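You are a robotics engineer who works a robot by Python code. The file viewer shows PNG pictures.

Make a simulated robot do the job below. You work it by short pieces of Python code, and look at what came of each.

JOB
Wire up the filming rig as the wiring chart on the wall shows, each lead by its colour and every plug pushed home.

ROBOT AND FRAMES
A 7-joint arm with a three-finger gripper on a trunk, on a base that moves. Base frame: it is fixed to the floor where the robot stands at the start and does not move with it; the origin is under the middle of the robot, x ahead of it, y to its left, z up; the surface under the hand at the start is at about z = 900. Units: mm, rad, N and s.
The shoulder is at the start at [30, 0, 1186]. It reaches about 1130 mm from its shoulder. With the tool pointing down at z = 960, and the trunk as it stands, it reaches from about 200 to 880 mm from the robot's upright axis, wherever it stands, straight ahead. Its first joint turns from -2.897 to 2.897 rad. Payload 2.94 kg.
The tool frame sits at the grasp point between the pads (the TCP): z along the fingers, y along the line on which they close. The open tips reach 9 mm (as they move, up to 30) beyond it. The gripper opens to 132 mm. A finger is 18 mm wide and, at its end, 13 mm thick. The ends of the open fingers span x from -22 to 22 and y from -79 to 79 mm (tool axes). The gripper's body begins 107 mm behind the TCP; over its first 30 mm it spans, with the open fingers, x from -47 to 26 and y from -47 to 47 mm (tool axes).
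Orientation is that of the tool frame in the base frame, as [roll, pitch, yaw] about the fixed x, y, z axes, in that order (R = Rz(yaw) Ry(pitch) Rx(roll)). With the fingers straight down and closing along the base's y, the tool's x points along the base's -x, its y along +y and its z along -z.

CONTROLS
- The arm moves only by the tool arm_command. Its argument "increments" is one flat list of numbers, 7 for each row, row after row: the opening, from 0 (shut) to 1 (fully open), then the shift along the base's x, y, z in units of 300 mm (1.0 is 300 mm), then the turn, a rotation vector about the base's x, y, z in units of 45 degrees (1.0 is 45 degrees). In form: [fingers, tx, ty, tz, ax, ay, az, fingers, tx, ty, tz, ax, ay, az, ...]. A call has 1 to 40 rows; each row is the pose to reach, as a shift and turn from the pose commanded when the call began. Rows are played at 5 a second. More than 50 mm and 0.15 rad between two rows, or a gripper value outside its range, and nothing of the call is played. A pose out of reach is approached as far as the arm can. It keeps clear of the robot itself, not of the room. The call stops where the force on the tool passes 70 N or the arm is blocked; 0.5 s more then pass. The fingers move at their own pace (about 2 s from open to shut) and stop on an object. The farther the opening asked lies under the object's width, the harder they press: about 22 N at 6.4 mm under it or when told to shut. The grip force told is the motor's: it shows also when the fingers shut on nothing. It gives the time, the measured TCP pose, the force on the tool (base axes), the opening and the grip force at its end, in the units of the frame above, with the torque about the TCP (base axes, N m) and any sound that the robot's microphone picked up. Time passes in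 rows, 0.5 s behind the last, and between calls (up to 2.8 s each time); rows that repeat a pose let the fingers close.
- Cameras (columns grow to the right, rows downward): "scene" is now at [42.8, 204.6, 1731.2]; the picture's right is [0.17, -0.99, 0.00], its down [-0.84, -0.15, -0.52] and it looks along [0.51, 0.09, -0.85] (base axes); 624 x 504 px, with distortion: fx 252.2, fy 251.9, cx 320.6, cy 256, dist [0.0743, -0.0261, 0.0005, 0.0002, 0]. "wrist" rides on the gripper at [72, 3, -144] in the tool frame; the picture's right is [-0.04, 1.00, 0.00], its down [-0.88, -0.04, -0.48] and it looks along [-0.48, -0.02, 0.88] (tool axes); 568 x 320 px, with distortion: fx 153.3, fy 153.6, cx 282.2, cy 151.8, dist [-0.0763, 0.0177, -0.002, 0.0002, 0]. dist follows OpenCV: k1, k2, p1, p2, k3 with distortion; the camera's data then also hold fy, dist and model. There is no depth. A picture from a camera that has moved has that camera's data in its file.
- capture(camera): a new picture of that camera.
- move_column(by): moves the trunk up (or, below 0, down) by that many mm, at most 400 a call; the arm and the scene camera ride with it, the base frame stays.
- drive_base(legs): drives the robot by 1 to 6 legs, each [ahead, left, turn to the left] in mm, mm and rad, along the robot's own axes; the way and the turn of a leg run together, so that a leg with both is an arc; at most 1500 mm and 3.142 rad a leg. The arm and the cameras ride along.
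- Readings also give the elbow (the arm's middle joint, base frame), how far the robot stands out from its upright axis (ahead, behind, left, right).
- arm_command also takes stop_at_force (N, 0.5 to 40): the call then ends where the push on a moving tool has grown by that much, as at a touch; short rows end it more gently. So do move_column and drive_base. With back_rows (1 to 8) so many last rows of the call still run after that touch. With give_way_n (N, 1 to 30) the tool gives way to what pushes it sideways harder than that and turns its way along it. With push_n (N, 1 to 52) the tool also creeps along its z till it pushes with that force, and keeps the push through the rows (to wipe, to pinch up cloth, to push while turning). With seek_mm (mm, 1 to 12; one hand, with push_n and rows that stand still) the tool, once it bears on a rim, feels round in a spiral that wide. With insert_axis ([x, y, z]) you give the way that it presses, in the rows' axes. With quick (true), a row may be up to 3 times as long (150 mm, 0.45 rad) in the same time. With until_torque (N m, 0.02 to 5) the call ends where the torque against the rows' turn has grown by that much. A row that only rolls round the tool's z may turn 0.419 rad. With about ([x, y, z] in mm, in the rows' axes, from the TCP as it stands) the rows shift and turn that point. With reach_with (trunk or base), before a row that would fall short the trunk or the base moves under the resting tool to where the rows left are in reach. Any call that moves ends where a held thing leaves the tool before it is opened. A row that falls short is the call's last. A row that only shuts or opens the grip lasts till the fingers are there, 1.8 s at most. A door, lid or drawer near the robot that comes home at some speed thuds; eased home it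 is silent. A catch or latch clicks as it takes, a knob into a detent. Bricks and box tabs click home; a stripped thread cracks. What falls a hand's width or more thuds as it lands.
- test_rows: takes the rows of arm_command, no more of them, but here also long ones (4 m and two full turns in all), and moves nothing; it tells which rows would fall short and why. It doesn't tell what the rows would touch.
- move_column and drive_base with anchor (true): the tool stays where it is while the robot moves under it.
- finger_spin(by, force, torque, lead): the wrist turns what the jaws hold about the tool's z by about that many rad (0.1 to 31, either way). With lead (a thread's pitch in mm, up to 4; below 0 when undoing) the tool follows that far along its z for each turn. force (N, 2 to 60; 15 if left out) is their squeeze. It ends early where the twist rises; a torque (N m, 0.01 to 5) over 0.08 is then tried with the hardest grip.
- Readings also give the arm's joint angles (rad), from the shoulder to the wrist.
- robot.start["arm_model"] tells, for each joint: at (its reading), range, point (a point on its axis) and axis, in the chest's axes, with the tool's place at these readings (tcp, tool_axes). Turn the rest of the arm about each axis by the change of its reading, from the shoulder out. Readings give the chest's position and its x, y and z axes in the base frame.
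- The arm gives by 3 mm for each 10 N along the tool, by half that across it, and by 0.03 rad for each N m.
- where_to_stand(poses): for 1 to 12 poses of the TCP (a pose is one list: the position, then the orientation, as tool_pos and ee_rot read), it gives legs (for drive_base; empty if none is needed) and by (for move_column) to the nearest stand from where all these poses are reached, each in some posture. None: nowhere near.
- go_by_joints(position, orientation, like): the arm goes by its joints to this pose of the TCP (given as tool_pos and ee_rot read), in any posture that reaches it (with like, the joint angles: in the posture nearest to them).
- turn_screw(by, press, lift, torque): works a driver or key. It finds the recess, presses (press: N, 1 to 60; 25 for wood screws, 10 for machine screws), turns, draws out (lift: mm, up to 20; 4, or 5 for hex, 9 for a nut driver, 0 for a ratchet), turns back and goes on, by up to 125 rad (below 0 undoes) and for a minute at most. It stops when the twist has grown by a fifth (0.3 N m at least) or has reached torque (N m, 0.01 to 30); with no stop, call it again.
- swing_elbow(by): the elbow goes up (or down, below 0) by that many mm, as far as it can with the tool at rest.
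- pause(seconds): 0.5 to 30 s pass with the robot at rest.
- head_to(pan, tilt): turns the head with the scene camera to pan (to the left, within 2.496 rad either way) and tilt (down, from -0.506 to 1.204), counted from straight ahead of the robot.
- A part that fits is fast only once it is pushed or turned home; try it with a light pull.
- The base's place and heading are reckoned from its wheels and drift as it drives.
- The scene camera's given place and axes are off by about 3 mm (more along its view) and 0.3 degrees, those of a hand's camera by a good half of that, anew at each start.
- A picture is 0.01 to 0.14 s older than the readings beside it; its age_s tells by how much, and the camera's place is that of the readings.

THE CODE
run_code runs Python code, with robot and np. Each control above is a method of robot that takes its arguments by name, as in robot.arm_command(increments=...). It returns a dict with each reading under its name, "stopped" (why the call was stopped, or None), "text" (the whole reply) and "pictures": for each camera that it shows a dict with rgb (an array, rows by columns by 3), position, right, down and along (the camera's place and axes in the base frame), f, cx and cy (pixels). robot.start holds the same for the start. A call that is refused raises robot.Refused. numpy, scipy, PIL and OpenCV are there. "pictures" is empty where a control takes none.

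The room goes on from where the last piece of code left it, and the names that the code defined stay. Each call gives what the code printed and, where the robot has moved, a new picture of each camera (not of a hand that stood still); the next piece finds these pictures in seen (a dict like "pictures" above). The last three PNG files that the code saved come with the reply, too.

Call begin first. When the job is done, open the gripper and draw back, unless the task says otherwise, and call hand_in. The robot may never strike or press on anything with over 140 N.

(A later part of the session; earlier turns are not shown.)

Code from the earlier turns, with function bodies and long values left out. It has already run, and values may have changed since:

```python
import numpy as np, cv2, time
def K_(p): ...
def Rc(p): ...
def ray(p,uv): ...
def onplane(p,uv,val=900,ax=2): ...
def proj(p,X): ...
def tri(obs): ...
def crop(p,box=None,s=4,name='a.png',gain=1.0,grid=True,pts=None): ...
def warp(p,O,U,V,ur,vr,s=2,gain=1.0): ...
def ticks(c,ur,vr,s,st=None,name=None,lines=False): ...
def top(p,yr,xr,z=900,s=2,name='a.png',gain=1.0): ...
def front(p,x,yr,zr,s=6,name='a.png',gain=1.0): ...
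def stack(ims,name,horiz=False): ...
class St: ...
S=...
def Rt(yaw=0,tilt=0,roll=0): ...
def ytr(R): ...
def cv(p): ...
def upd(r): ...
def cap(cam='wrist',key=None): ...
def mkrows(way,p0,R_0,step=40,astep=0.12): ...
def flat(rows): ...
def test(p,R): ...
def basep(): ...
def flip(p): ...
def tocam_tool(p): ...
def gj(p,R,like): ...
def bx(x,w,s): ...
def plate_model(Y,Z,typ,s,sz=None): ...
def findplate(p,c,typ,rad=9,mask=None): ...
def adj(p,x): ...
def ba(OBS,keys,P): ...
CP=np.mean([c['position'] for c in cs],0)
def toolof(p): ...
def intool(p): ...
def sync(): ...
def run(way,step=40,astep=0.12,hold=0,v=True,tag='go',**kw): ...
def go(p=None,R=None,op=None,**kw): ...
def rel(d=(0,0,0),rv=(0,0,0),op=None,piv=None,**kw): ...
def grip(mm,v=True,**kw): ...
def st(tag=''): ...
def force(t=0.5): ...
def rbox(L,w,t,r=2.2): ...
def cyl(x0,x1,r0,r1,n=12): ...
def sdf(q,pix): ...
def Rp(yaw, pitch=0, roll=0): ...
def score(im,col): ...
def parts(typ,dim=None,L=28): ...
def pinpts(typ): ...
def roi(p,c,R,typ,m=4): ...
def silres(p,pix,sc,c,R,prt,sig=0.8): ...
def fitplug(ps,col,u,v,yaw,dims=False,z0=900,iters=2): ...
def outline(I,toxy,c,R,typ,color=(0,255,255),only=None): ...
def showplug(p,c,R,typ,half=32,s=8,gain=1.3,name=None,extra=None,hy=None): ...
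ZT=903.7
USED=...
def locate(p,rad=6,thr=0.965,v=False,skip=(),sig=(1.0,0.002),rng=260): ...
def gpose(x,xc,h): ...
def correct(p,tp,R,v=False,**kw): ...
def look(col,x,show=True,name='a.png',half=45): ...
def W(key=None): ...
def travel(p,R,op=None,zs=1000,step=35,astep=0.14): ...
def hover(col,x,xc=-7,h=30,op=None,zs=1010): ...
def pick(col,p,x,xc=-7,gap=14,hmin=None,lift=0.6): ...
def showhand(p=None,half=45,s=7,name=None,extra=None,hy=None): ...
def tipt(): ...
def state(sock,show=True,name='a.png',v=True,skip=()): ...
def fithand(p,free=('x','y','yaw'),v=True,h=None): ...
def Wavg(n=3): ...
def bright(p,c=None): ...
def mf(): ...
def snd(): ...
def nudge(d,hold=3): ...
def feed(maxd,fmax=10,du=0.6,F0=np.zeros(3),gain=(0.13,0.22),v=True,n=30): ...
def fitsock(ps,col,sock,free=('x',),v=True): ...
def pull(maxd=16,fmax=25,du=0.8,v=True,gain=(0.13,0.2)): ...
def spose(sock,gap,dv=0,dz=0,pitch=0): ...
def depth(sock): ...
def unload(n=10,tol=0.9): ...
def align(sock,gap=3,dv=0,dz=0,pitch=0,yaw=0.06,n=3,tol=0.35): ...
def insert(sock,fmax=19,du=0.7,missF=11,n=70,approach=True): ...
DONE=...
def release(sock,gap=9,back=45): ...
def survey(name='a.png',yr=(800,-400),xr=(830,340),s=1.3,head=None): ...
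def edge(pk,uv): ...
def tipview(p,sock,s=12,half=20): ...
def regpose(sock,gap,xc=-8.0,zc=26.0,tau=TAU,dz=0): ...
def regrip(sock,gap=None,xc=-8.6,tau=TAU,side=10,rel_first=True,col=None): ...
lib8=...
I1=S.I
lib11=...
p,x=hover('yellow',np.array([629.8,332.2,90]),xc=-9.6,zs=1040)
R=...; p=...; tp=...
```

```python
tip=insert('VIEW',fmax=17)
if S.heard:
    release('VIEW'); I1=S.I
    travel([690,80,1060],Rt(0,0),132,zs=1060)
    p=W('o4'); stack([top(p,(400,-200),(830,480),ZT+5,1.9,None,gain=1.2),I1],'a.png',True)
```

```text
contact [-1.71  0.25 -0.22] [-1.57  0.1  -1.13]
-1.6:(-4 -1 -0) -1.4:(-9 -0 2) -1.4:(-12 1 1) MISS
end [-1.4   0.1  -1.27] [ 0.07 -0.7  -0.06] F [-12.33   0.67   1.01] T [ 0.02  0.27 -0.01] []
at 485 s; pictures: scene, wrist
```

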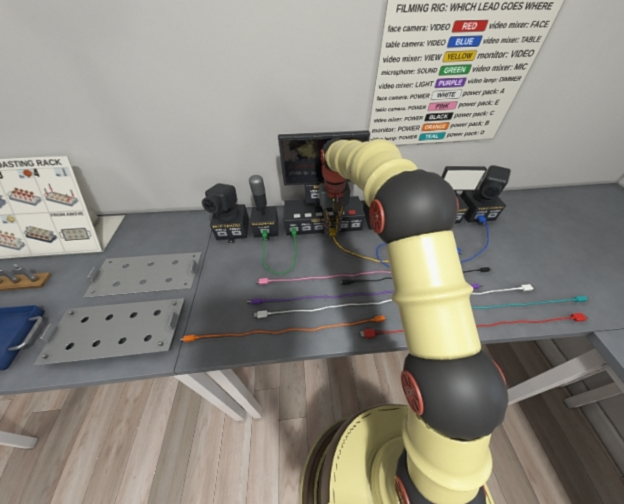

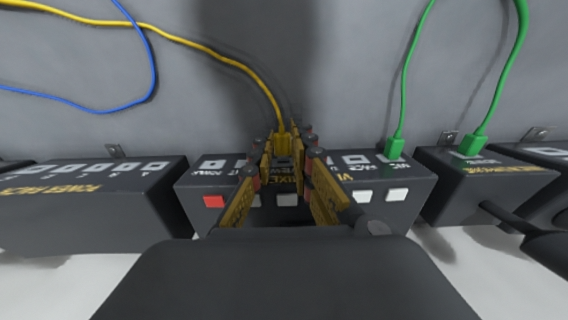

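```python
def alongray(dz):
    c=S.h['c']; S.h['c']=CP+(c-CP)*(c[2]+dz-CP[2])/(c[2]-CP[2])
lib8=lib8.replace("        c=CP+(c-CP)*(zt-CP[2])/(c[2]-CP[2])\n","        zt=0.75*(c[2]+1.2)+0.25*(ZTIP+lift-t/2+1.0+(h if h>2 else 0)); c=CP+(c-CP)*(zt-CP[2])/(c[2]-CP[2])\n")
open('lib8.py','w').write(lib8); exec(lib8)
rel([-7,0,0],step=2,v=False)
fithand(Wavg(2))
alongray(2.5); print(S.h['c'])
align('VIEW',3)
tip=insert('VIEW',fmax=17)
if S.heard:
    release('VIEW'); I1=S.I
    travel([690,80,1060],Rt(0,0),132,zs=1060)
    p=W('o4'); stack([top(p,(400,-200),(830,480),ZT+5,1.9,None,gain=1.2),I1],'a.png',True)
```

```text
hand fit {'x': np.float64(-0.6), 'y': np.float64(-0.45), 'yaw': np.float64(-0.31)} e 0.26
[-11.15  -0.35  24.3 ]
aligned [-3.55 -0.02  0.81] [ 0.09  0.08 -0.21]
contact [-0.72 -0.52  0.69] [-0.1   0.3   1.61]
go p [776.4 343.8 957.9] ytr [-0.4 -0.3 0.2] F [-7.9 1.3 -0.4] T [0.01 0.23 0.05] op 21.4 gf 21.4 j567 [0.01 1.20 0.11] | mean force: [-8.95, -2.05, -0.18] ; heard: snap
0.8:(-2 0 1) 1.5:(-4 0 0) 2.0:(-6 1 -0) 2.9:(-7 0 0) 3.9:(-10 0 1) 4.4:(-12 0 2) 4.5:(-12 1 0) 7.1:(-9 1 -0)SND 8.1:(-9 1 0) 8.5:(-11 -2 0) 8.5:(-14 0 1) 8.4:(-15 -1 1) 8.5:(-18 1 1) 
end [8.51 0.06 0.41] [-0.17 -0.84 -0.03] F [-18.25   0.7    1.27] T [0.05 0.38 0.1 ] ['heard: snap']
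unloaded [-0.58 -0.47 -0.82] [8.43 0.05 0.63]
yellow VIEW {'x': -1.59, 'y': 0.39, 'yaw': 0.33} e 0.20
at 524 s; pictures: scene, wrist, a.png
```

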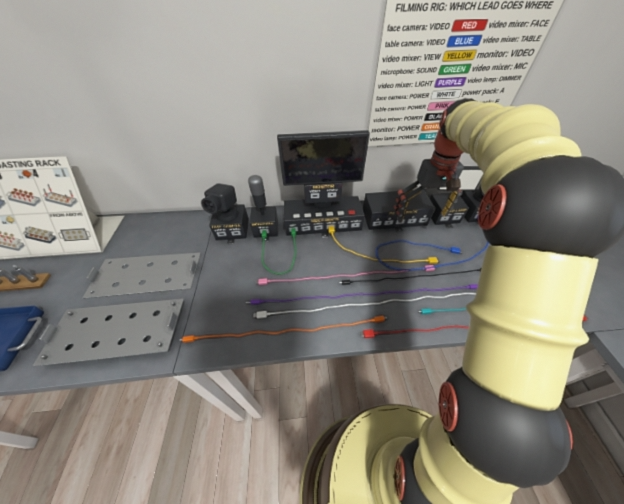

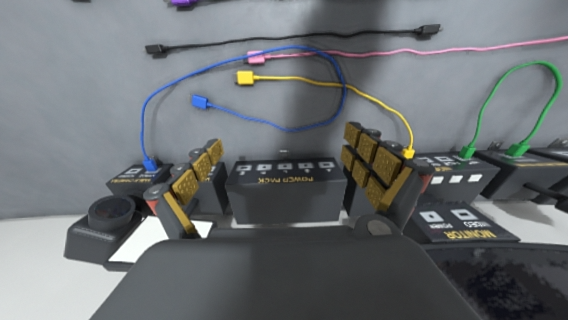

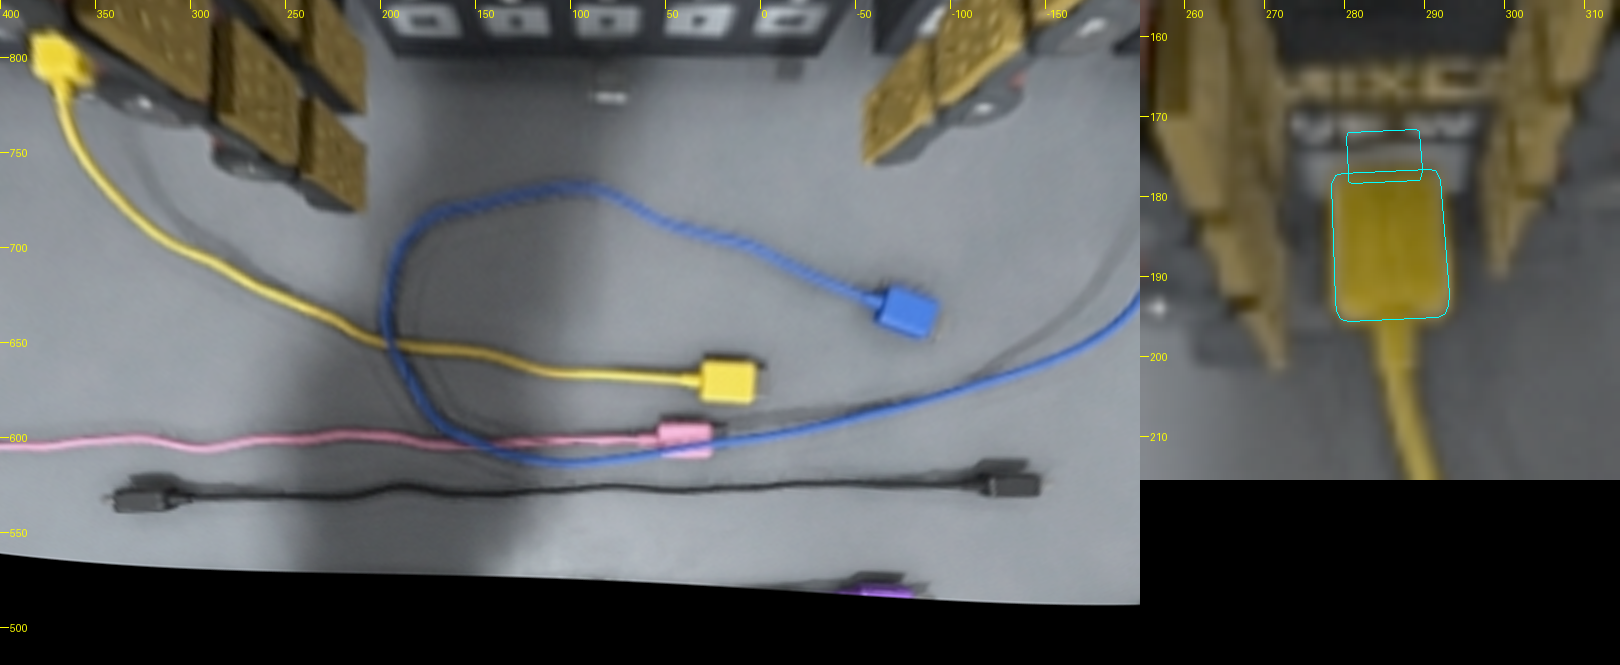

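```python
x,e=fitplug(p,'blue',667,-77,-112,iters=3); print(x,e)
p,x=hover('blue',x,xc=-9.6,zs=1030)
if pick('blue',p,x,xc=-9.6,gap=12):
    tp,R=spose('TABLE',10)
    run([(S.cp+[0,5,40],S.cR,0),(np.array([690,100,1130]),Rt(-70),0),(np.array([700,330,1130]),Rt(-20),0),(np.array([720,470,1080]),Rt(0),0)],step=20,astep=0.1)
    run([(np.array([725,450,1000]),Rt(0),0),(tp+[-12,0,22],R,0),(tp,R,0)],step=10,astep=0.1)
    align('TABLE',3)
    p=state('TABLE',show=False); fithand(p); tipview(p,'TABLE').save('b.png')
```

```text
[ 665.95  -76.27 -110.32] 0.20082678752080516
plug [ 665.63  -75.74 -110.33] e 0.20 in tool [-11.33  -2.35  51.2 ] dyaw 0.1
plug [ 663.58  -74.82 -110.22] e 0.25 in tool [-8.13  0.14 33.57] dyaw 0.2
touch at h -0.1
plug [ 664.11  -74.88 -110.27] e 0.28 in tool [-9.12 -0.5  22.2 ] dyaw 0.0
grip p [668.1 -68.0 930.7] ytr [-110.3 0.1 -0.0] F [0.1 0.4 0.4] T [-0.01 0.03 0.00] op 21.5 gf 22.0 j567 [0.00 1.10 1.40] | mean force: [0.02, 0.11, 0.1]
in hand [-9.61 -0.3  23.25]
hand fit {'x': np.float64(0.52), 'y': np.float64(-0.61), 'yaw': np.float64(-1.71)} e 0.40
go p [719.5 471.1 1079.9] ytr [-0.2 -0.3 0.1] F [0.2 0.0 -0.1] T [0.01 0.01 0.00] op 21.5 gf 21.9 j567 [0.00 1.40 0.31] | 
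go p [760.3 389.6 955.7] ytr [-0.2 -0.3 0.1] F [0.0 -0.3 -0.6] T [-0.00 -0.01 0.02] op 21.5 gf 21.8 j567 [0.00 1.18 0.18] | 
aligned [-3.38  0.34 -0.99] [ 0.42  0.02 -0.2 ]
loc ['LIGHT', 'POWER', 'A'] shift [-0.4 -0.5  0.6] [ 0.    0.04 -0.01] rms 0.03
tip-socket [-3.37  0.32 -0.99] yaw/pitch/roll [ 0.42  0.02 -0.2 ]
hand fit {'x': np.float64(-0.57), 'y': np.float64(-0.47), 'yaw': np.float64(-2.29)} e 0.33
at 549 s; pictures: scene, wrist, a.png, b.png
```

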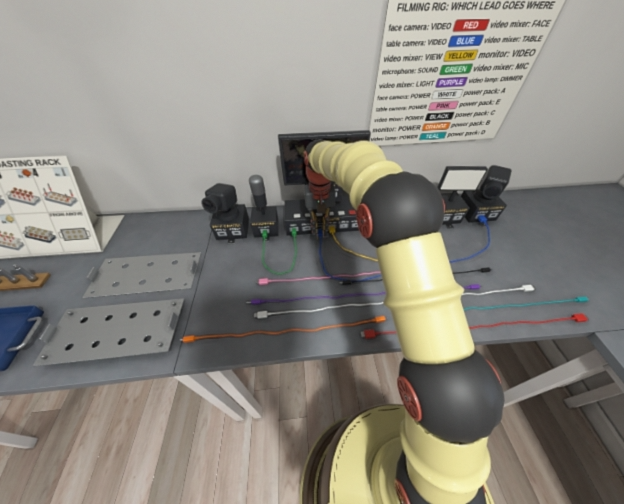

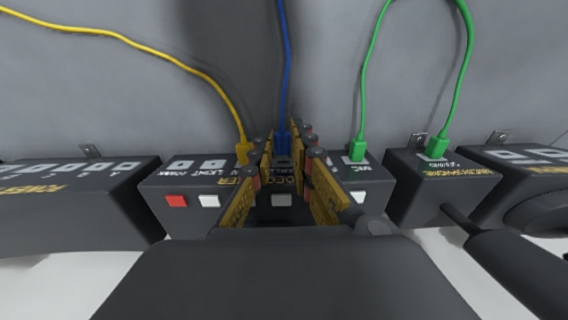

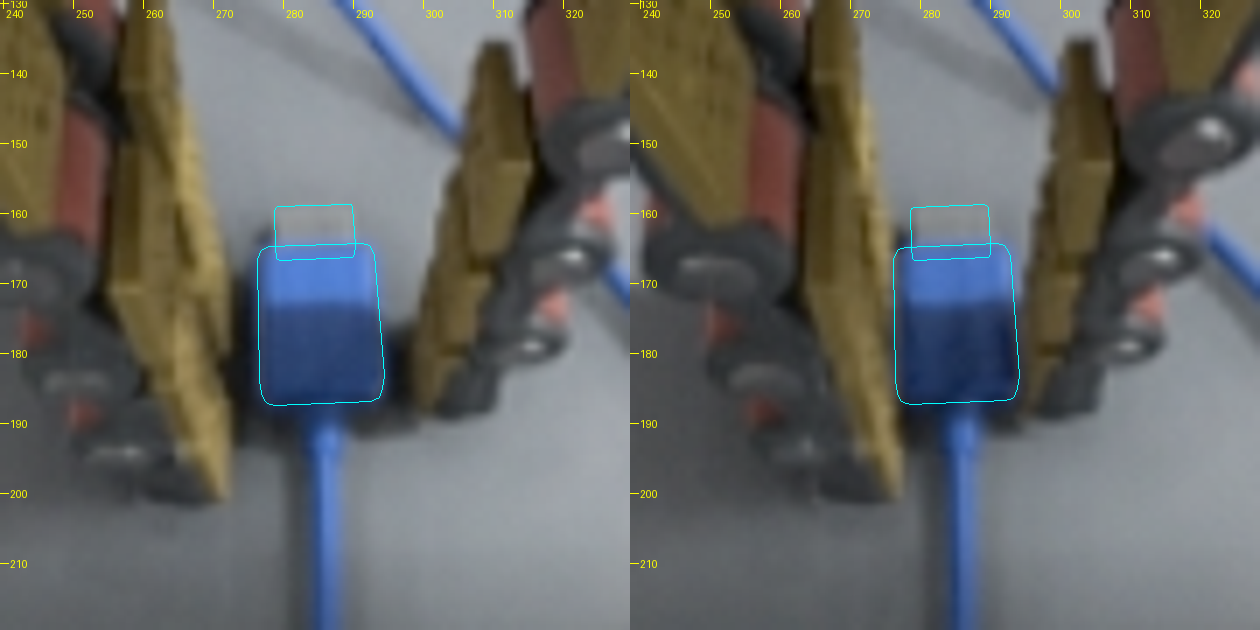

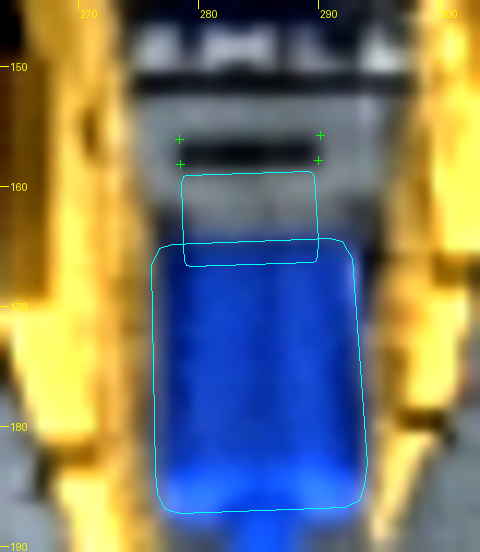

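```python
lib11=lib11.replace("""    else: tip,e,p=depth(sock)
    print('aligned',tip,e)""","""    else: tip,e,p=depth(sock)
    for i in range(6):
        err=tip-[-gap,dv,dz]
        if np.abs(err[1:]).max()<0.45 or S.r['stopped']: break
        nudge(-0.7*err*[0.5,1,1],hold=1); tip,e,p=depth(sock)
    print('aligned',tip,e)""")
open('lib11.py','w').write(lib11); exec(lib11)
def adopt(p=None,k=0.6):
    x,_=fithand(p or Wavg(3),('y','yaw'),v=False); x=x*k; h=S.h
    h['c']=h['c']+h['R']@np.array([0,x[0],0]); h['R']=h['R']@Rp(x[1]); print('adopt',x)
adopt(p)
align('TABLE',3)
tip=insert('TABLE',fmax=17,missF=9)
if S.heard:
    release('TABLE'); I1=S.I
    travel([660,230,1080],Rt(0,0),132,zs=1080)
    p=W('o5'); stack([top(p,(640,-300),(830,480),ZT+5,1.3,None,gain=1.2),I1],'a.png',True)
```

```text
adopt [-0.29 -1.34]
aligned [-2.09 -0.2  -0.  ] [-0.18 -0.1  -0.02]
contact [ 1.93 -0.47 -1.04] [ 0.98 -0.06 -1.54]
go p [777.4 389.1 955.4] ytr [1.2 -0.5 -0.0] F [-8.4 -0.4 -0.1] T [0.02 0.17 0.01] op 21.5 gf 21.6 j567 [0.00 1.21 0.15] | mean force: [-8.08, -2.01, 0.92] ; heard: snap
1.9:(-3 -0 -1) 3.2:(-6 0 0) 3.5:(-8 -1 1) 3.6:(-9 2 1) 4.8:(-11 0 1) 4.8:(-12 0 1) 7.1:(-8 1 1)SND 7.3:(-9 -0 1) 8.2:(-9 -1 1) 8.1:(-13 0 1) 8.1:(-17 -2 -0) 8.1:(-17 -0 1) 
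end [8.05 0.05 0.04] [-0.   -0.51 -0.06] F [-17.24  -0.24   1.18] T [-0.03  0.08  0.07] ['heard: snap']
unloaded [-0.68  0.8  -0.8 ] [ 8.24 -0.11 -0.06]
blue TABLE {'x': -1.54, 'y': 0.35, 'yaw': 0.47} e 0.17
at 580 s; pictures: scene, wrist, a.png
```

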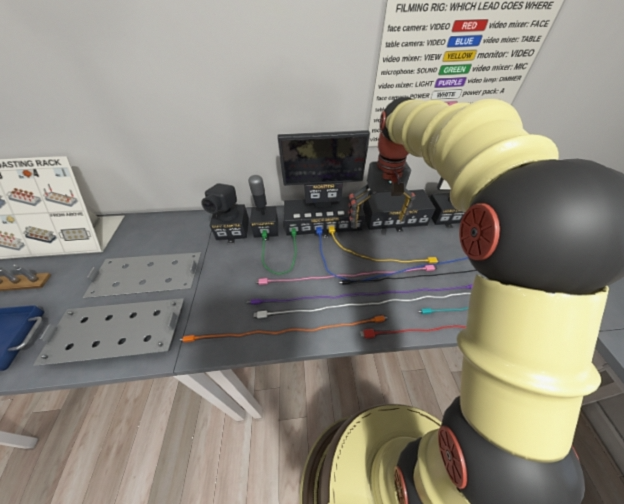

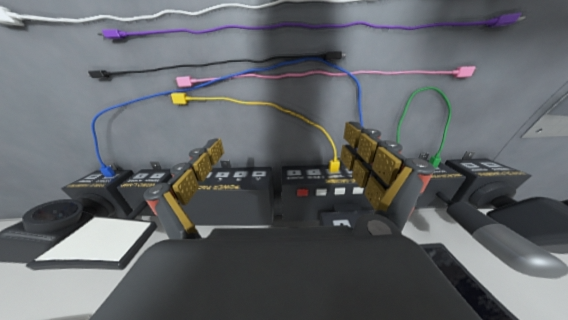

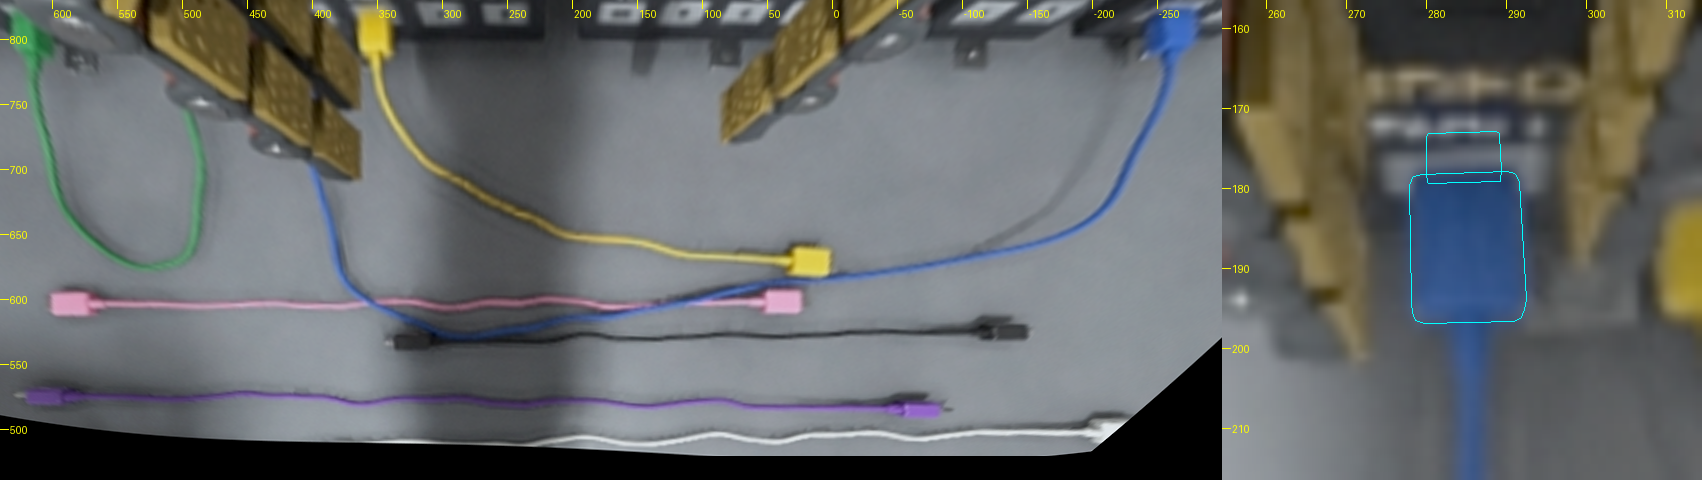

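```python
go([720,343,1050],Rt(0,20),op=32,step=25,v=False)
ok=regrip('VIEW',gap=1.0,rel_first=False,col='yellow',xc=-8.2,side=9)
S.I.save('a.png')
if ok:
    tip,e,p=depth('VIEW'); print(tip,e)
    pull(13)
    p=state('VIEW',name='b.png'); fithand(p)
```

```text
yellow VIEW {'x': -1.83, 'y': 0.29, 'yaw': 0.98} e 0.24
gap used 1.0
grip p [766.6 344.0 950.4] ytr [0.3 31.8 0.2] F [-2.3 1.0 0.7] T [-0.04 0.05 0.00] op 21.1 gf 21.3 j567 [-0.18 0.38 0.28] | mean force: [-2.72, -0.65, 0.8]
in hand [-8.36 -0.49 25.32] F [-0.63 -0.3  -0.12]
hand fit {'x': np.float64(0.13), 'y': np.float64(-0.39), 'yaw': np.float64(-0.77)} e 0.29
[7.99 0.02 0.09] [0.06 1.5  0.  ]
0.8 [ 2.3 -1.   0.2]  | 1.6 [ 5.3  0.7 -0.1]  | 2.4 [ 6.1  0.9 -0.1]  | 3.2 [ 8.5  0.9 -0.1]  | 4.0 [ 8.7 -0.5 -0.1]  | 4.8 [ 8.8  0.2 -0.2]  | 5.6 [ 8.9 -1.1  0.3]  | 6.4 [ 8.4 -1.1 -0.2]  | go p [758.4 344.4 950.8] ytr [0.2 31.8 0.3] F [-0.4 0.2 -0.2] T [-0.00 0.05 0.04] op 20.9 gf 20.9 j567 [-0.19 0.38 0.30] | mean force: [0.65, -0.14, -0.21] ; heard: pop
7.2 [ 0.6 -0.3 -0.2] ['heard: pop'] | 8.0 [-0.6  0.6 -0.2]  | 8.8 [-0.2  0.1 -0. ]  | 9.6 [ 0.1  0.2 -0. ]  | 10.4 [-0.5 -0.3  0. ]  | 11.2 [-0.1 -0.   0.1]  | 12.0 [ 0.  -0.1 -0.2]  | 12.8 [0.1 0.2 0.2]  | 13.6 [0.2 0.  0. ]  | peak 8.87056508985156
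loc ['FACE', 'POWER', 'A', 'B'] shift [ 0.5 -0.3 -0.2] [-0.   -0.04  0.03] rms 0.04
tip-socket [-5.66 -0.15  0.13] yaw/pitch/roll [-0.01  1.55  0.02]
hand fit {'x': np.float64(1.08), 'y': np.float64(-0.35), 'yaw': np.float64(-1.07)} e 0.26
at 607 s; pictures: scene, wrist, a.png, b.png
```

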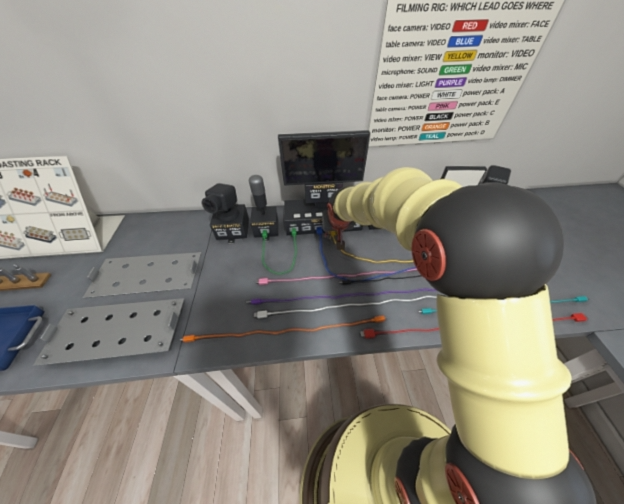

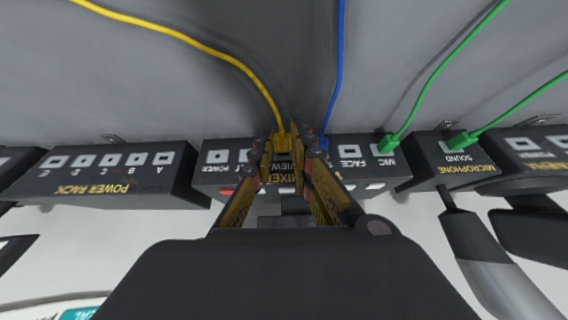

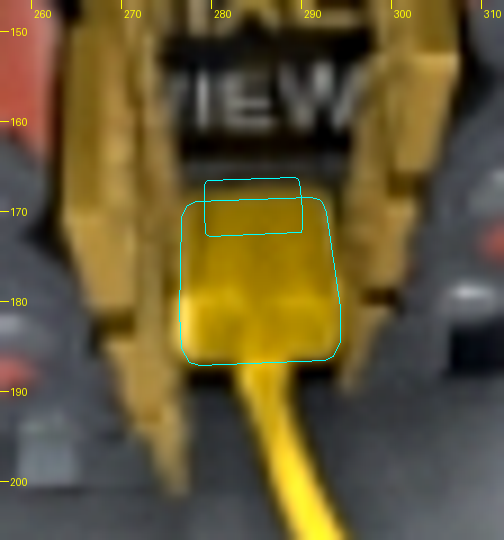

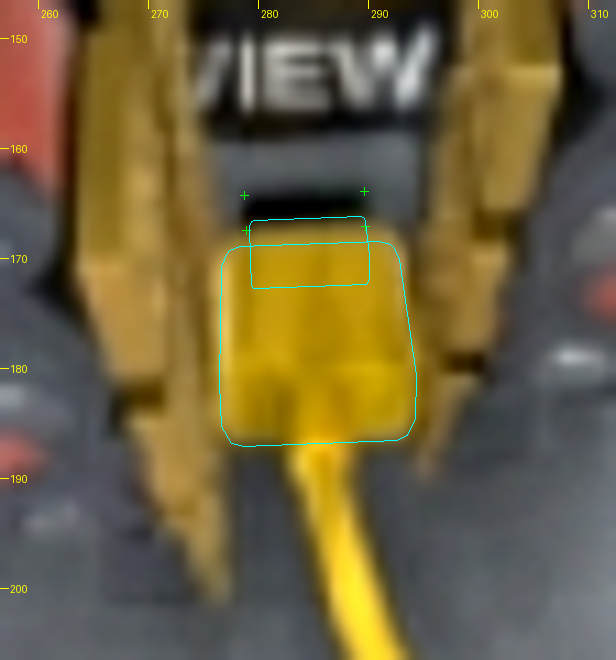

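```python
USED.discard('VIEW'); DONE.pop('VIEW',None)
tp,R=spose('monV',12,pitch=1.5); Rk=S.cR.copy()
run([(S.cp+[-22,0,15],Rk,0),(np.array([735,360,1060]),Rk,0),(tp+[-25,0,3],R,0)],step=12)
go(tp,R,step=4,stop_at_force=5)
align('monV',3,pitch=1.5)
p=state('monV',name='a.png'); fithand(p)
```

```text
go p [771.0 395.6 1058.7] ytr [0.2 31.9 0.3] F [-0.5 -0.4 0.7] T [-0.01 -0.03 0.00] op 20.9 gf 21.8 j567 [-0.20 0.62 0.36] | 
go p [796.0 397.2 1056.8] ytr [0.2 31.8 0.3] F [-0.2 0.1 0.0] T [-0.01 0.00 0.02] op 20.9 gf 22.0 j567 [-0.19 0.64 0.34] | 
aligned [-2.78 -0.19  0.41] [-0.01  1.34 -0.07]
loc ['FACE', 'LIGHT', 'POWER', 'A'] shift [ 0.4 -1.7 -0.9] [-0.01  0.08 -0.02] rms 0.04
tip-socket [-2.78 -0.18  0.41] yaw/pitch/roll [-0.01  1.34 -0.07]
hand fit {'x': np.float64(0.76), 'y': np.float64(0.05), 'yaw': np.float64(0.16)} e 0.28
at 615 s; pictures: scene, wrist, a.png
```

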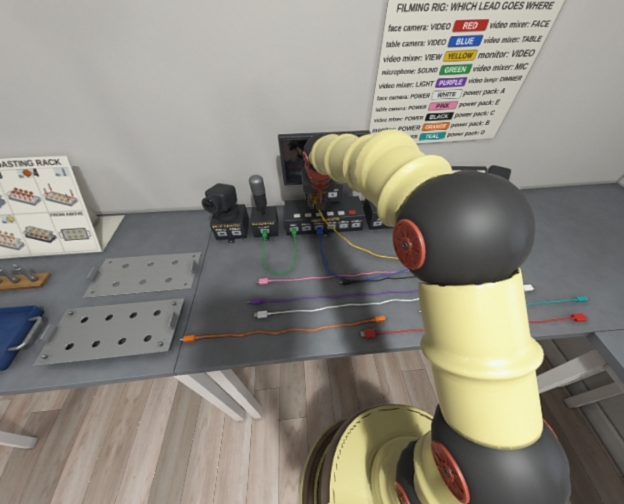

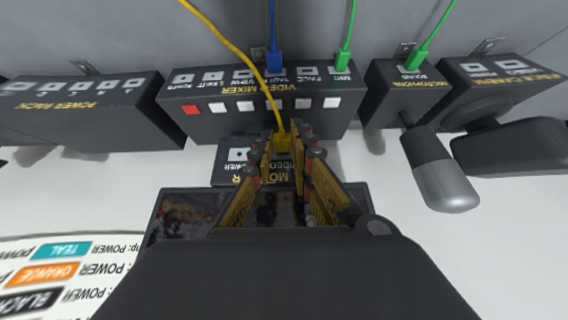

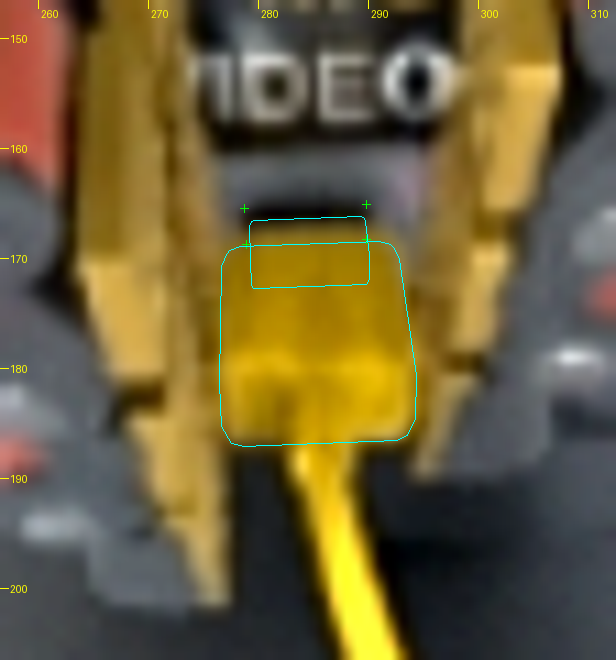

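```python
tip=insert('monV',fmax=17,missF=9)
if S.heard:
    release('monV',back=55); I1=S.I
    go([680,380,1130],Rt(0,20),step=20,v=False)
    go([660,200,1080],Rt(0,0),op=132,step=25,v=False)
    p=W('o6'); stack([top(p,(500,-200),(830,480),ZT+5,1.7,None,gain=1.2),I1],'a.png',True)
```

```text
contact [-0.87  0.24 -0.21] [ 0.3  -0.34  0.26]
go p [815.3 398.1 1055.5] ytr [0.2 31.5 0.1] F [-9.9 0.1 -1.4] T [0.03 0.16 0.00] op 20.8 gf 22.0 j567 [-0.17 0.67 0.32] | mean force: [-8.5, -2.71, 0.53] ; heard: snap
-0.3:(-2 0 -0) 0.3:(-3 -0 -0) 0.9:(-3 -0 -0) 2.0:(-6 0 -1) 2.9:(-8 1 -1) 3.3:(-10 0 1) 3.4:(-10 0 0) 4.0:(-11 1 1) 5.6:(-8 -0 0) 6.4:(-9 0 1)SND 7.7:(-9 -0 0) 7.7:(-12 -0 2) 7.8:(-16 0 1) 7.8:(-16 1 1) 8.2:(-19 -1 1) 
end [ 8.17  0.32 -0.16] [ 0.05  0.6  -0.19] F [-18.84  -1.36   0.59] T [-0.02  0.24  0.08] ['heard: snap']
unloaded [-0.59  1.41 -0.55] [7.97 0.43 0.06]
yellow monV {'x': -2.89, 'y': 0.79, 'yaw': 0.32} e 0.24
at 655 s; pictures: scene, wrist, a.png
```

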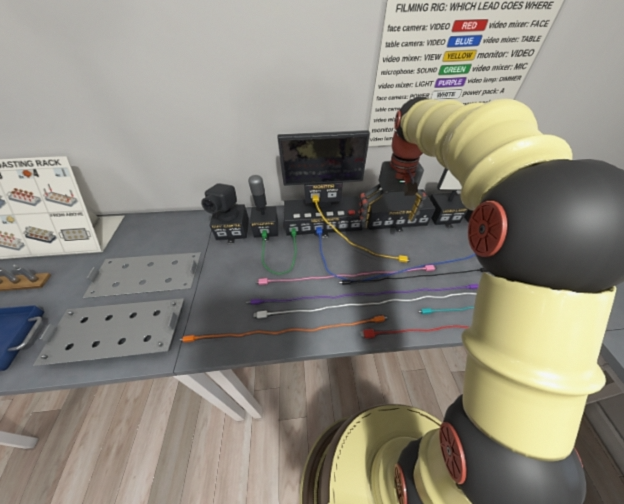

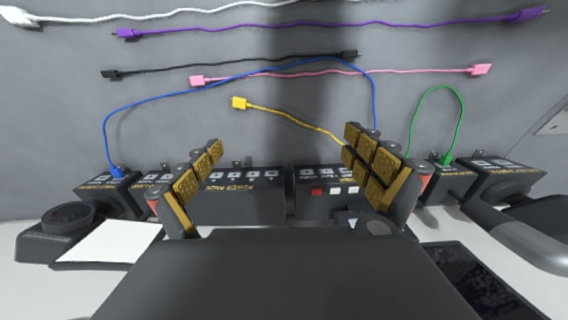

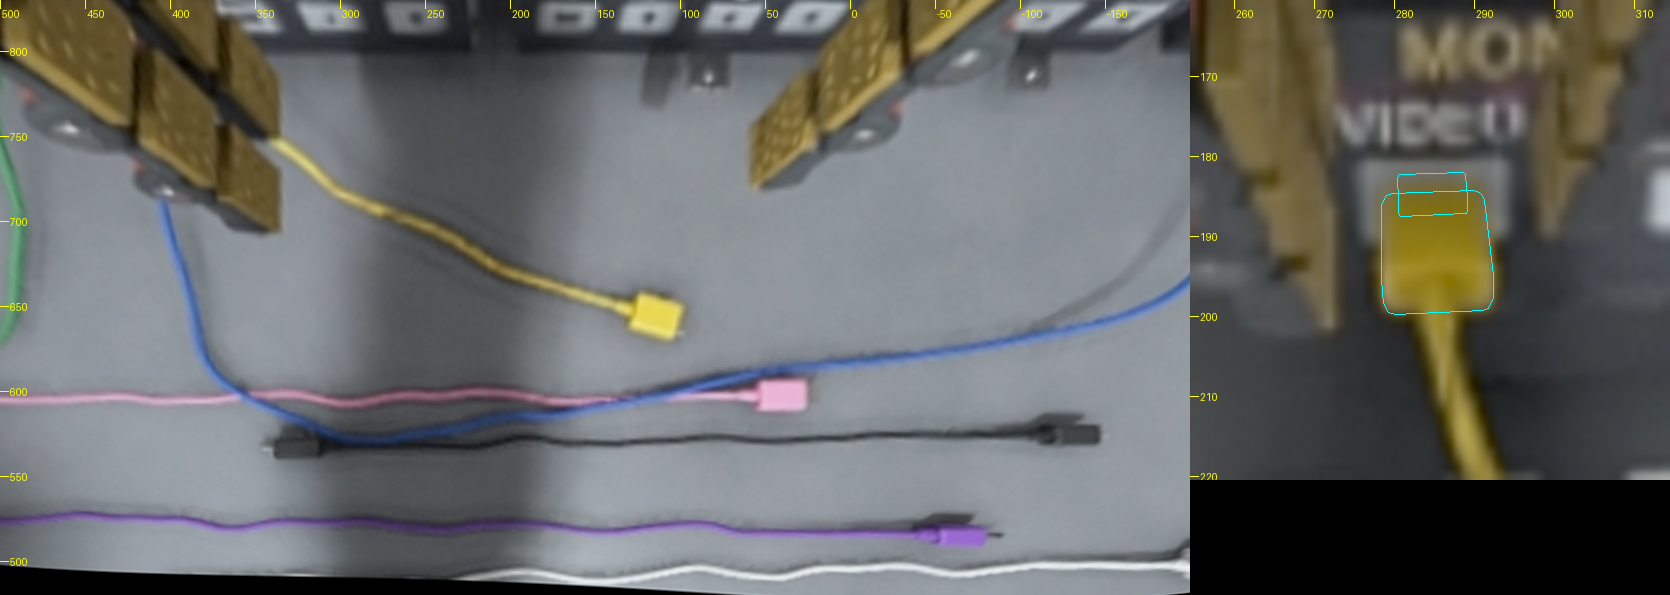

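```python
x,e=fitplug(p,'yellow',644,114,-102,iters=3); print(x,e)
p,x=hover('yellow',x,xc=-9.6,zs=1040)
if pick('yellow',p,x,xc=-9.6,gap=12):
    tp,R=spose('VIEW',45)
    run([(S.cp+[0,5,35],S.cR,0),(np.array([640,270,975]),Rt(-70),0),(np.array([660,370,975]),Rt(-20),0),(np.array([695,350,972]),Rt(0),0)],step=14,astep=0.1,stop_at_force=6)
    p=W(); crop(p,(100,60,470,320),3.5,'b.png',gain=1.2)
```

```text
[ 644.57  115.18 -107.41] 0.2833276851769721
plug [ 642.84  115.88 -105.63] e 0.19 in tool [-8.65 -0.59 50.  ] dyaw 2.1
plug [ 644.28  115.5  -105.16] e 0.20 in tool [-10.1   -0.77  33.36] dyaw 0.2
touch at h 1.1
plug [ 644.48  114.51 -105.51] e 0.26 in tool [-11.78   0.66  22.3 ] dyaw -0.5
plug [ 644.43  115.17 -105.26] e 0.25 in tool [-8.76  0.08 22.88] dyaw -0.2
grip p [644.4 122.8 930.8] ytr [-105.0 0.1 -0.0] F [0.1 -0.0 -0.2] T [0.02 -0.01 0.01] op 20.9 gf 21.6 j567 [0.00 0.99 1.58] | mean force: [-0.12, 0.24, -0.04]
in hand [-9.18 -0.3  23.76]
hand fit {'x': np.float64(0.3), 'y': np.float64(0.17), 'yaw': np.float64(1.3)} e 0.33
go p [696.4 347.1 970.1] ytr [-0.4 -0.1 -0.3] F [-0.6 -0.4 0.1] T [0.03 -0.04 0.02] op 20.9 gf 21.8 j567 [-0.00 1.11 0.14] |
at 681 s; pictures: scene, wrist, a.png, b.png
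```

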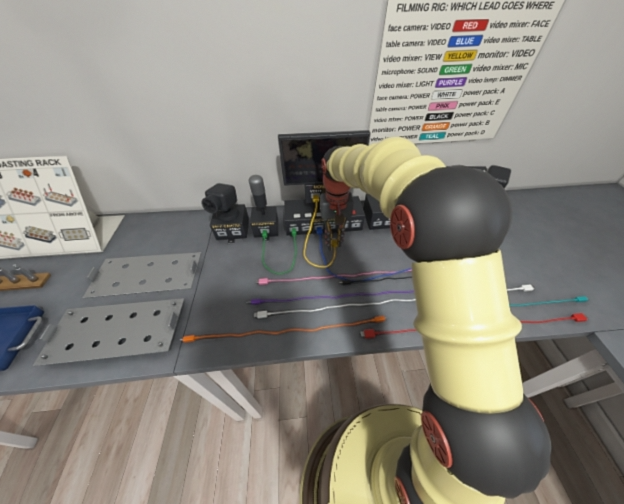

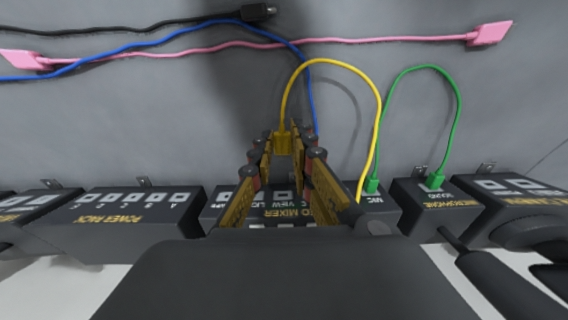

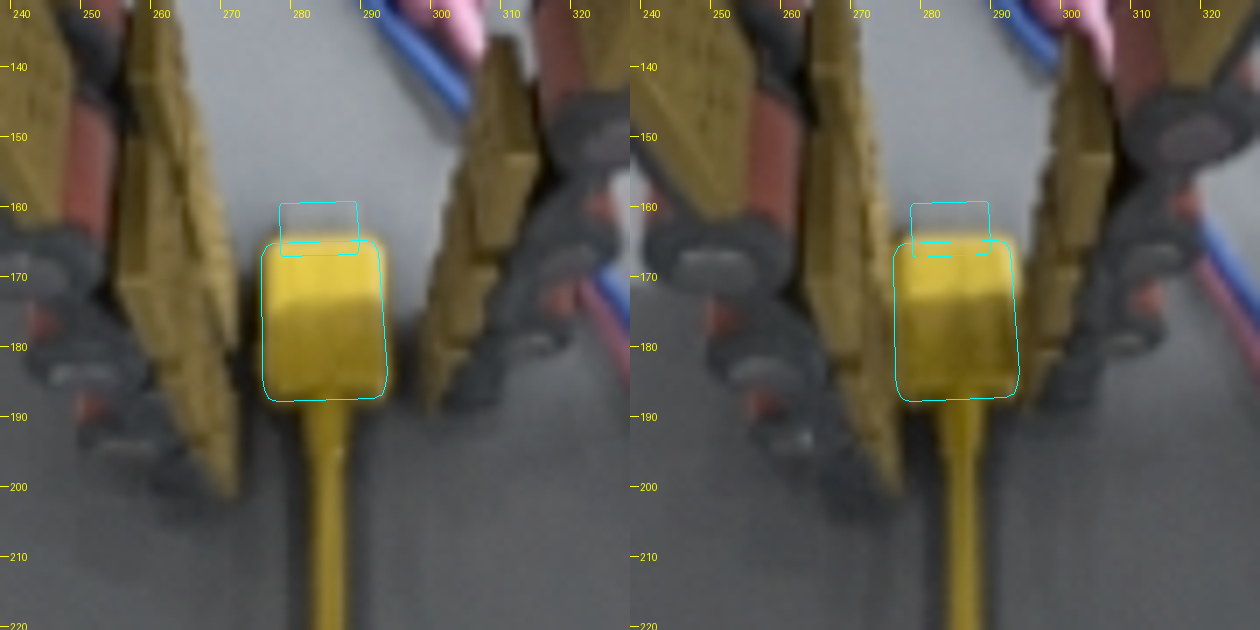

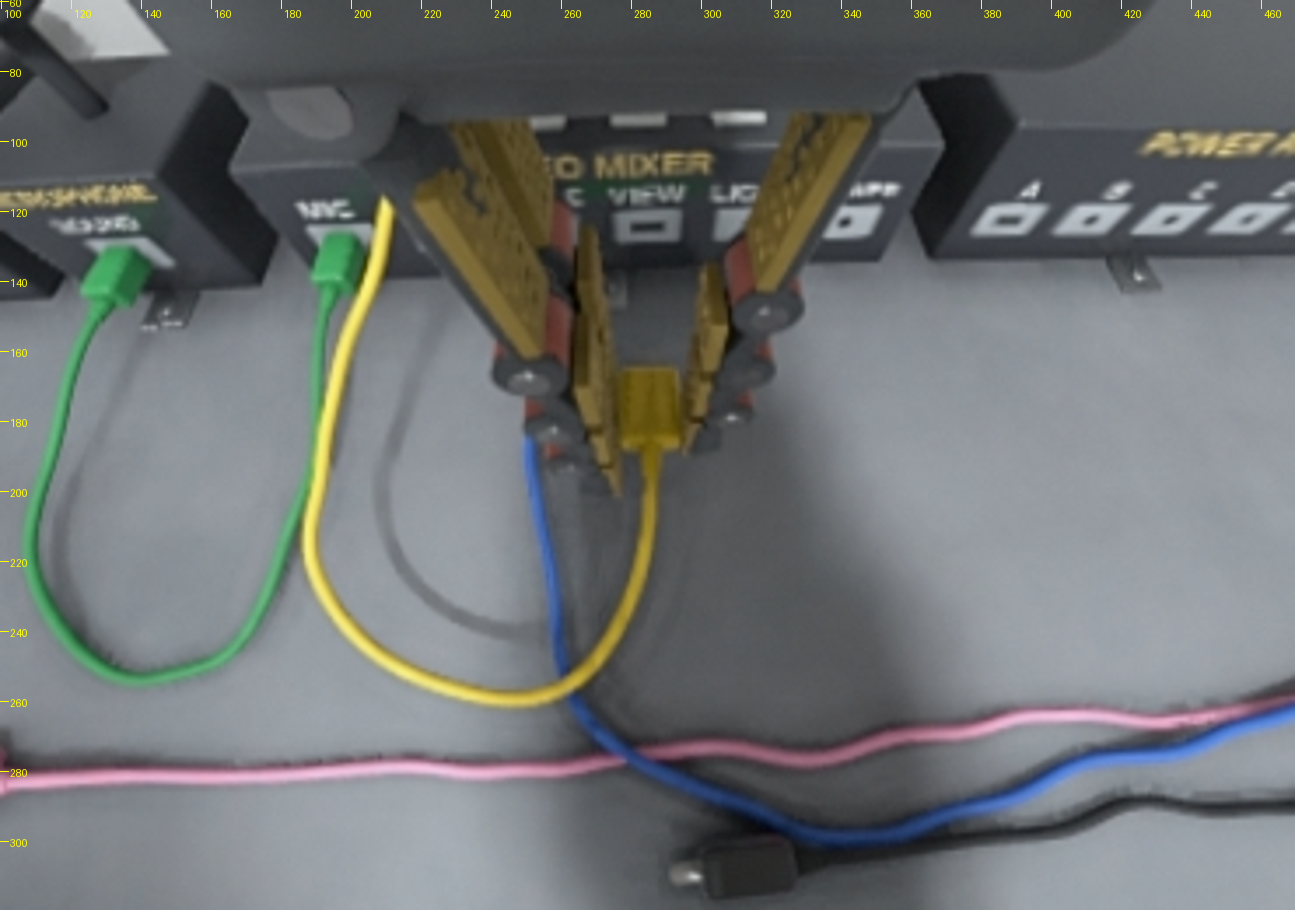

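```python
tp,R=spose('VIEW',10)
r=run([(tp+[-15,0,6],R,0),(tp,R,0)],step=5,stop_at_force=5)
align('VIEW',3)
p=state('VIEW',show=False); fithand(p); I0=tipview(p,'VIEW')
tip=insert('VIEW',fmax=17,missF=9)
if S.heard:
    release('VIEW',back=50); stack([I0,S.I],'b.png',True)
    travel([680,230,1100],Rt(0,0),132,zs=1100)
    p=W('o7'); top(p,(640,-300),(830,480),ZT+5,1.6,'a.png',gain=1.2)
else: I0.save('b.png')
```

```text
go p [761.0 342.6 956.0] ytr [-0.4 -0.1 -0.3] F [-0.2 0.2 -0.4] T [-0.04 0.02 0.05] op 20.9 gf 22.1 j567 [-0.01 1.17 0.12] | 
aligned [-2.67  0.53 -0.14] [0.14 0.07 0.09]
loc ['POWER', 'A', 'B'] shift [-0.3  0.1 -0.4] [-0.02 -0.02 -0.02] rms 0.01
tip-socket [-2.67  0.53 -0.13] yaw/pitch/roll [0.14 0.07 0.1 ]
hand fit {'x': np.float64(-0.51), 'y': np.float64(-0.31), 'yaw': np.float64(-0.79)} e 0.30
contact [-0.22  0.67  0.41] [-0.36 -0.22 -0.46]
go p [778.8 343.8 956.5] ytr [0.0 -0.2 -0.0] F [-9.2 0.8 -0.4] T [0.02 0.19 0.03] op 20.9 gf 22.0 j567 [0.00 1.20 0.10] | mean force: [-8.85, -2.71, -0.09] ; heard: snap
0.6:(-0 -1 -3) 1.6:(-3 0 -1) 3.0:(-6 -0 -0) 3.5:(-7 0 1) 4.1:(-9 2 0) 4.4:(-10 1 2) 4.8:(-11 -0 1) 5.2:(-12 -0 1) 7.6:(-8 0 -0) 7.7:(-9 0 -0)SND 7.7:(-10 0 -1) 7.8:(-13 0 -0) 7.8:(-15 0 0) 7.8:(-18 -1 1) 
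end [7.84 0.46 0.16] [ 0.34 -0.12  0.04] F [-18.15  -1.05   0.6 ] T [0.12 0.09 0.07] ['heard: snap']
unloaded [ 0.56 -0.84 -0.78] [ 8.14  0.33 -0.05]
yellow VIEW {'x': -1.83, 'y': 0.22, 'yaw': 0.23} e 0.19
at 719 s; pictures: scene, wrist, b.png, a.png
```

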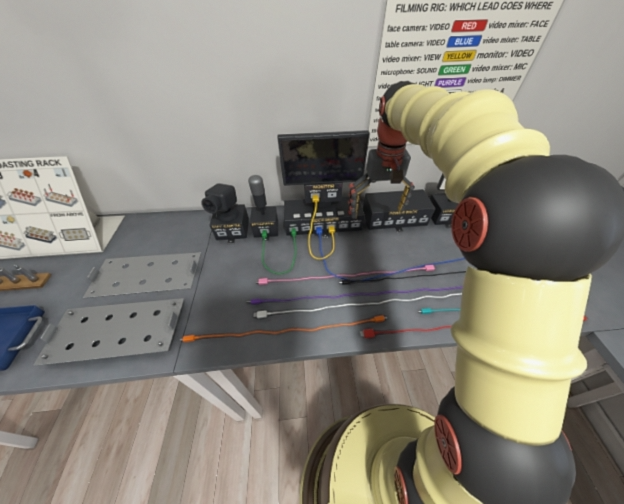

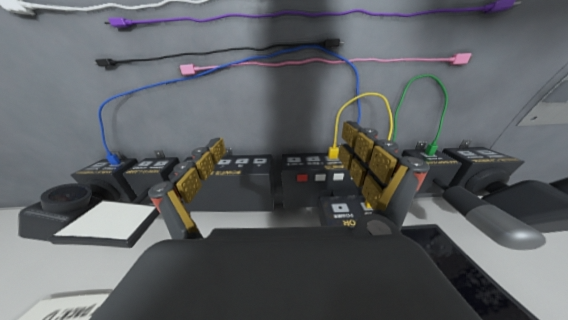

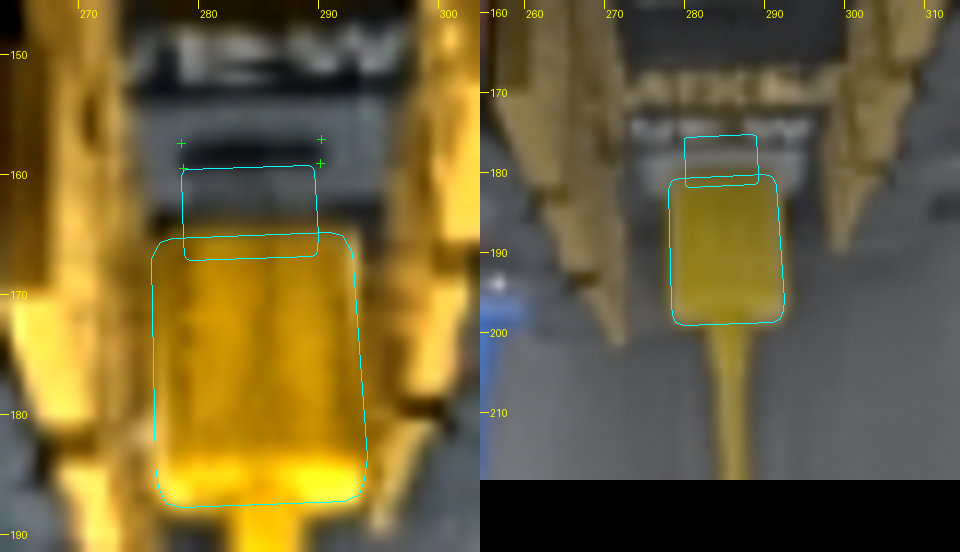

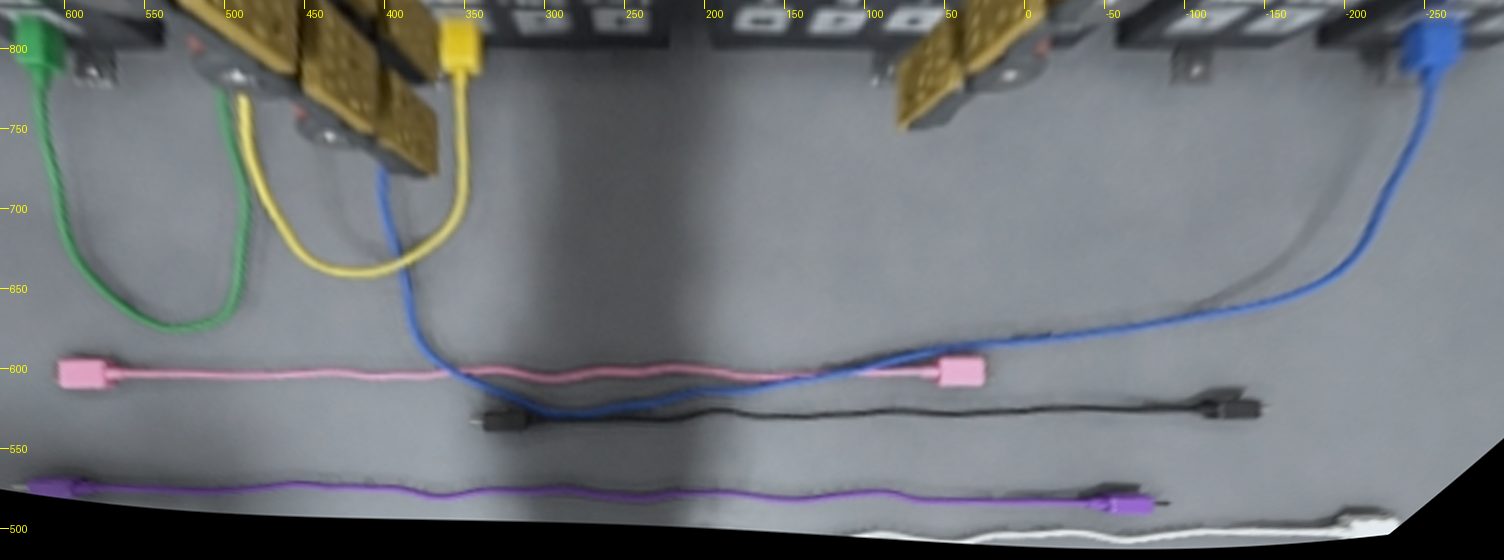

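```python
p,x=hover('pink',np.array([597.4,586.2,90.2]),xc=-9.6,zs=1100)
if pick('pink',p,x,xc=-9.6,gap=12):
    r=run([(S.cp+[0,25,25],S.cR,0),(np.array([590,700,1010]),S.cR,0),(np.array([585,745,1130]),S.cR,0),(np.array([580,750,1230]),S.cR,0)],step=11,stop_at_force=5)
    sc=cap('scene'); p=W(); stack([crop(sc,(200,180,520,330),4,None,gain=1.2),top(p,(760,100),(760,450),ZT+3,1.9,None,gain=1.2)],'b.png')
```

```text
plug [596.79 587.08  89.93] e 0.22 in tool [-8.73 -0.21 52.78] dyaw -0.1
plug [597.3  585.68  90.17] e 0.22 in tool [-10.61   0.77  35.42] dyaw 0.3
touch at h -0.2
plug [597.85 586.18  90.49] e 0.26 in tool [-10.61   0.2   20.91] dyaw 0.2
plug [596.89 586.05  90.69] e 0.28 in tool [-9.74  0.18 21.69] dyaw 0.3
plug [595.94 587.37  90.12] e 0.28 in tool [-8.91 -0.71 22.09] dyaw -0.2
grip p [594.4 578.4 931.1] ytr [90.4 -0.3 0.1] F [0.0 0.0 1.2] T [-0.04 0.02 0.00] op 18.0 gf 21.6 j567 [-0.01 1.02 -1.02] | mean force: [0.04, -0.14, 0.15]
in hand [-9.42 -0.3  23.16]
hand fit {'x': np.float64(0.01), 'y': np.float64(-0.01), 'yaw': np.float64(-1.6)} e 0.28
go p [581.2 751.0 1229.1] ytr [90.4 -0.3 0.1] F [0.6 -0.3 -1.2] T [0.01 -0.00 0.00] op 18.0 gf 21.9 j567 [-0.00 1.84 -0.80] |
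at 747 s; pictures: scene, wrist, a.png, b.png
```

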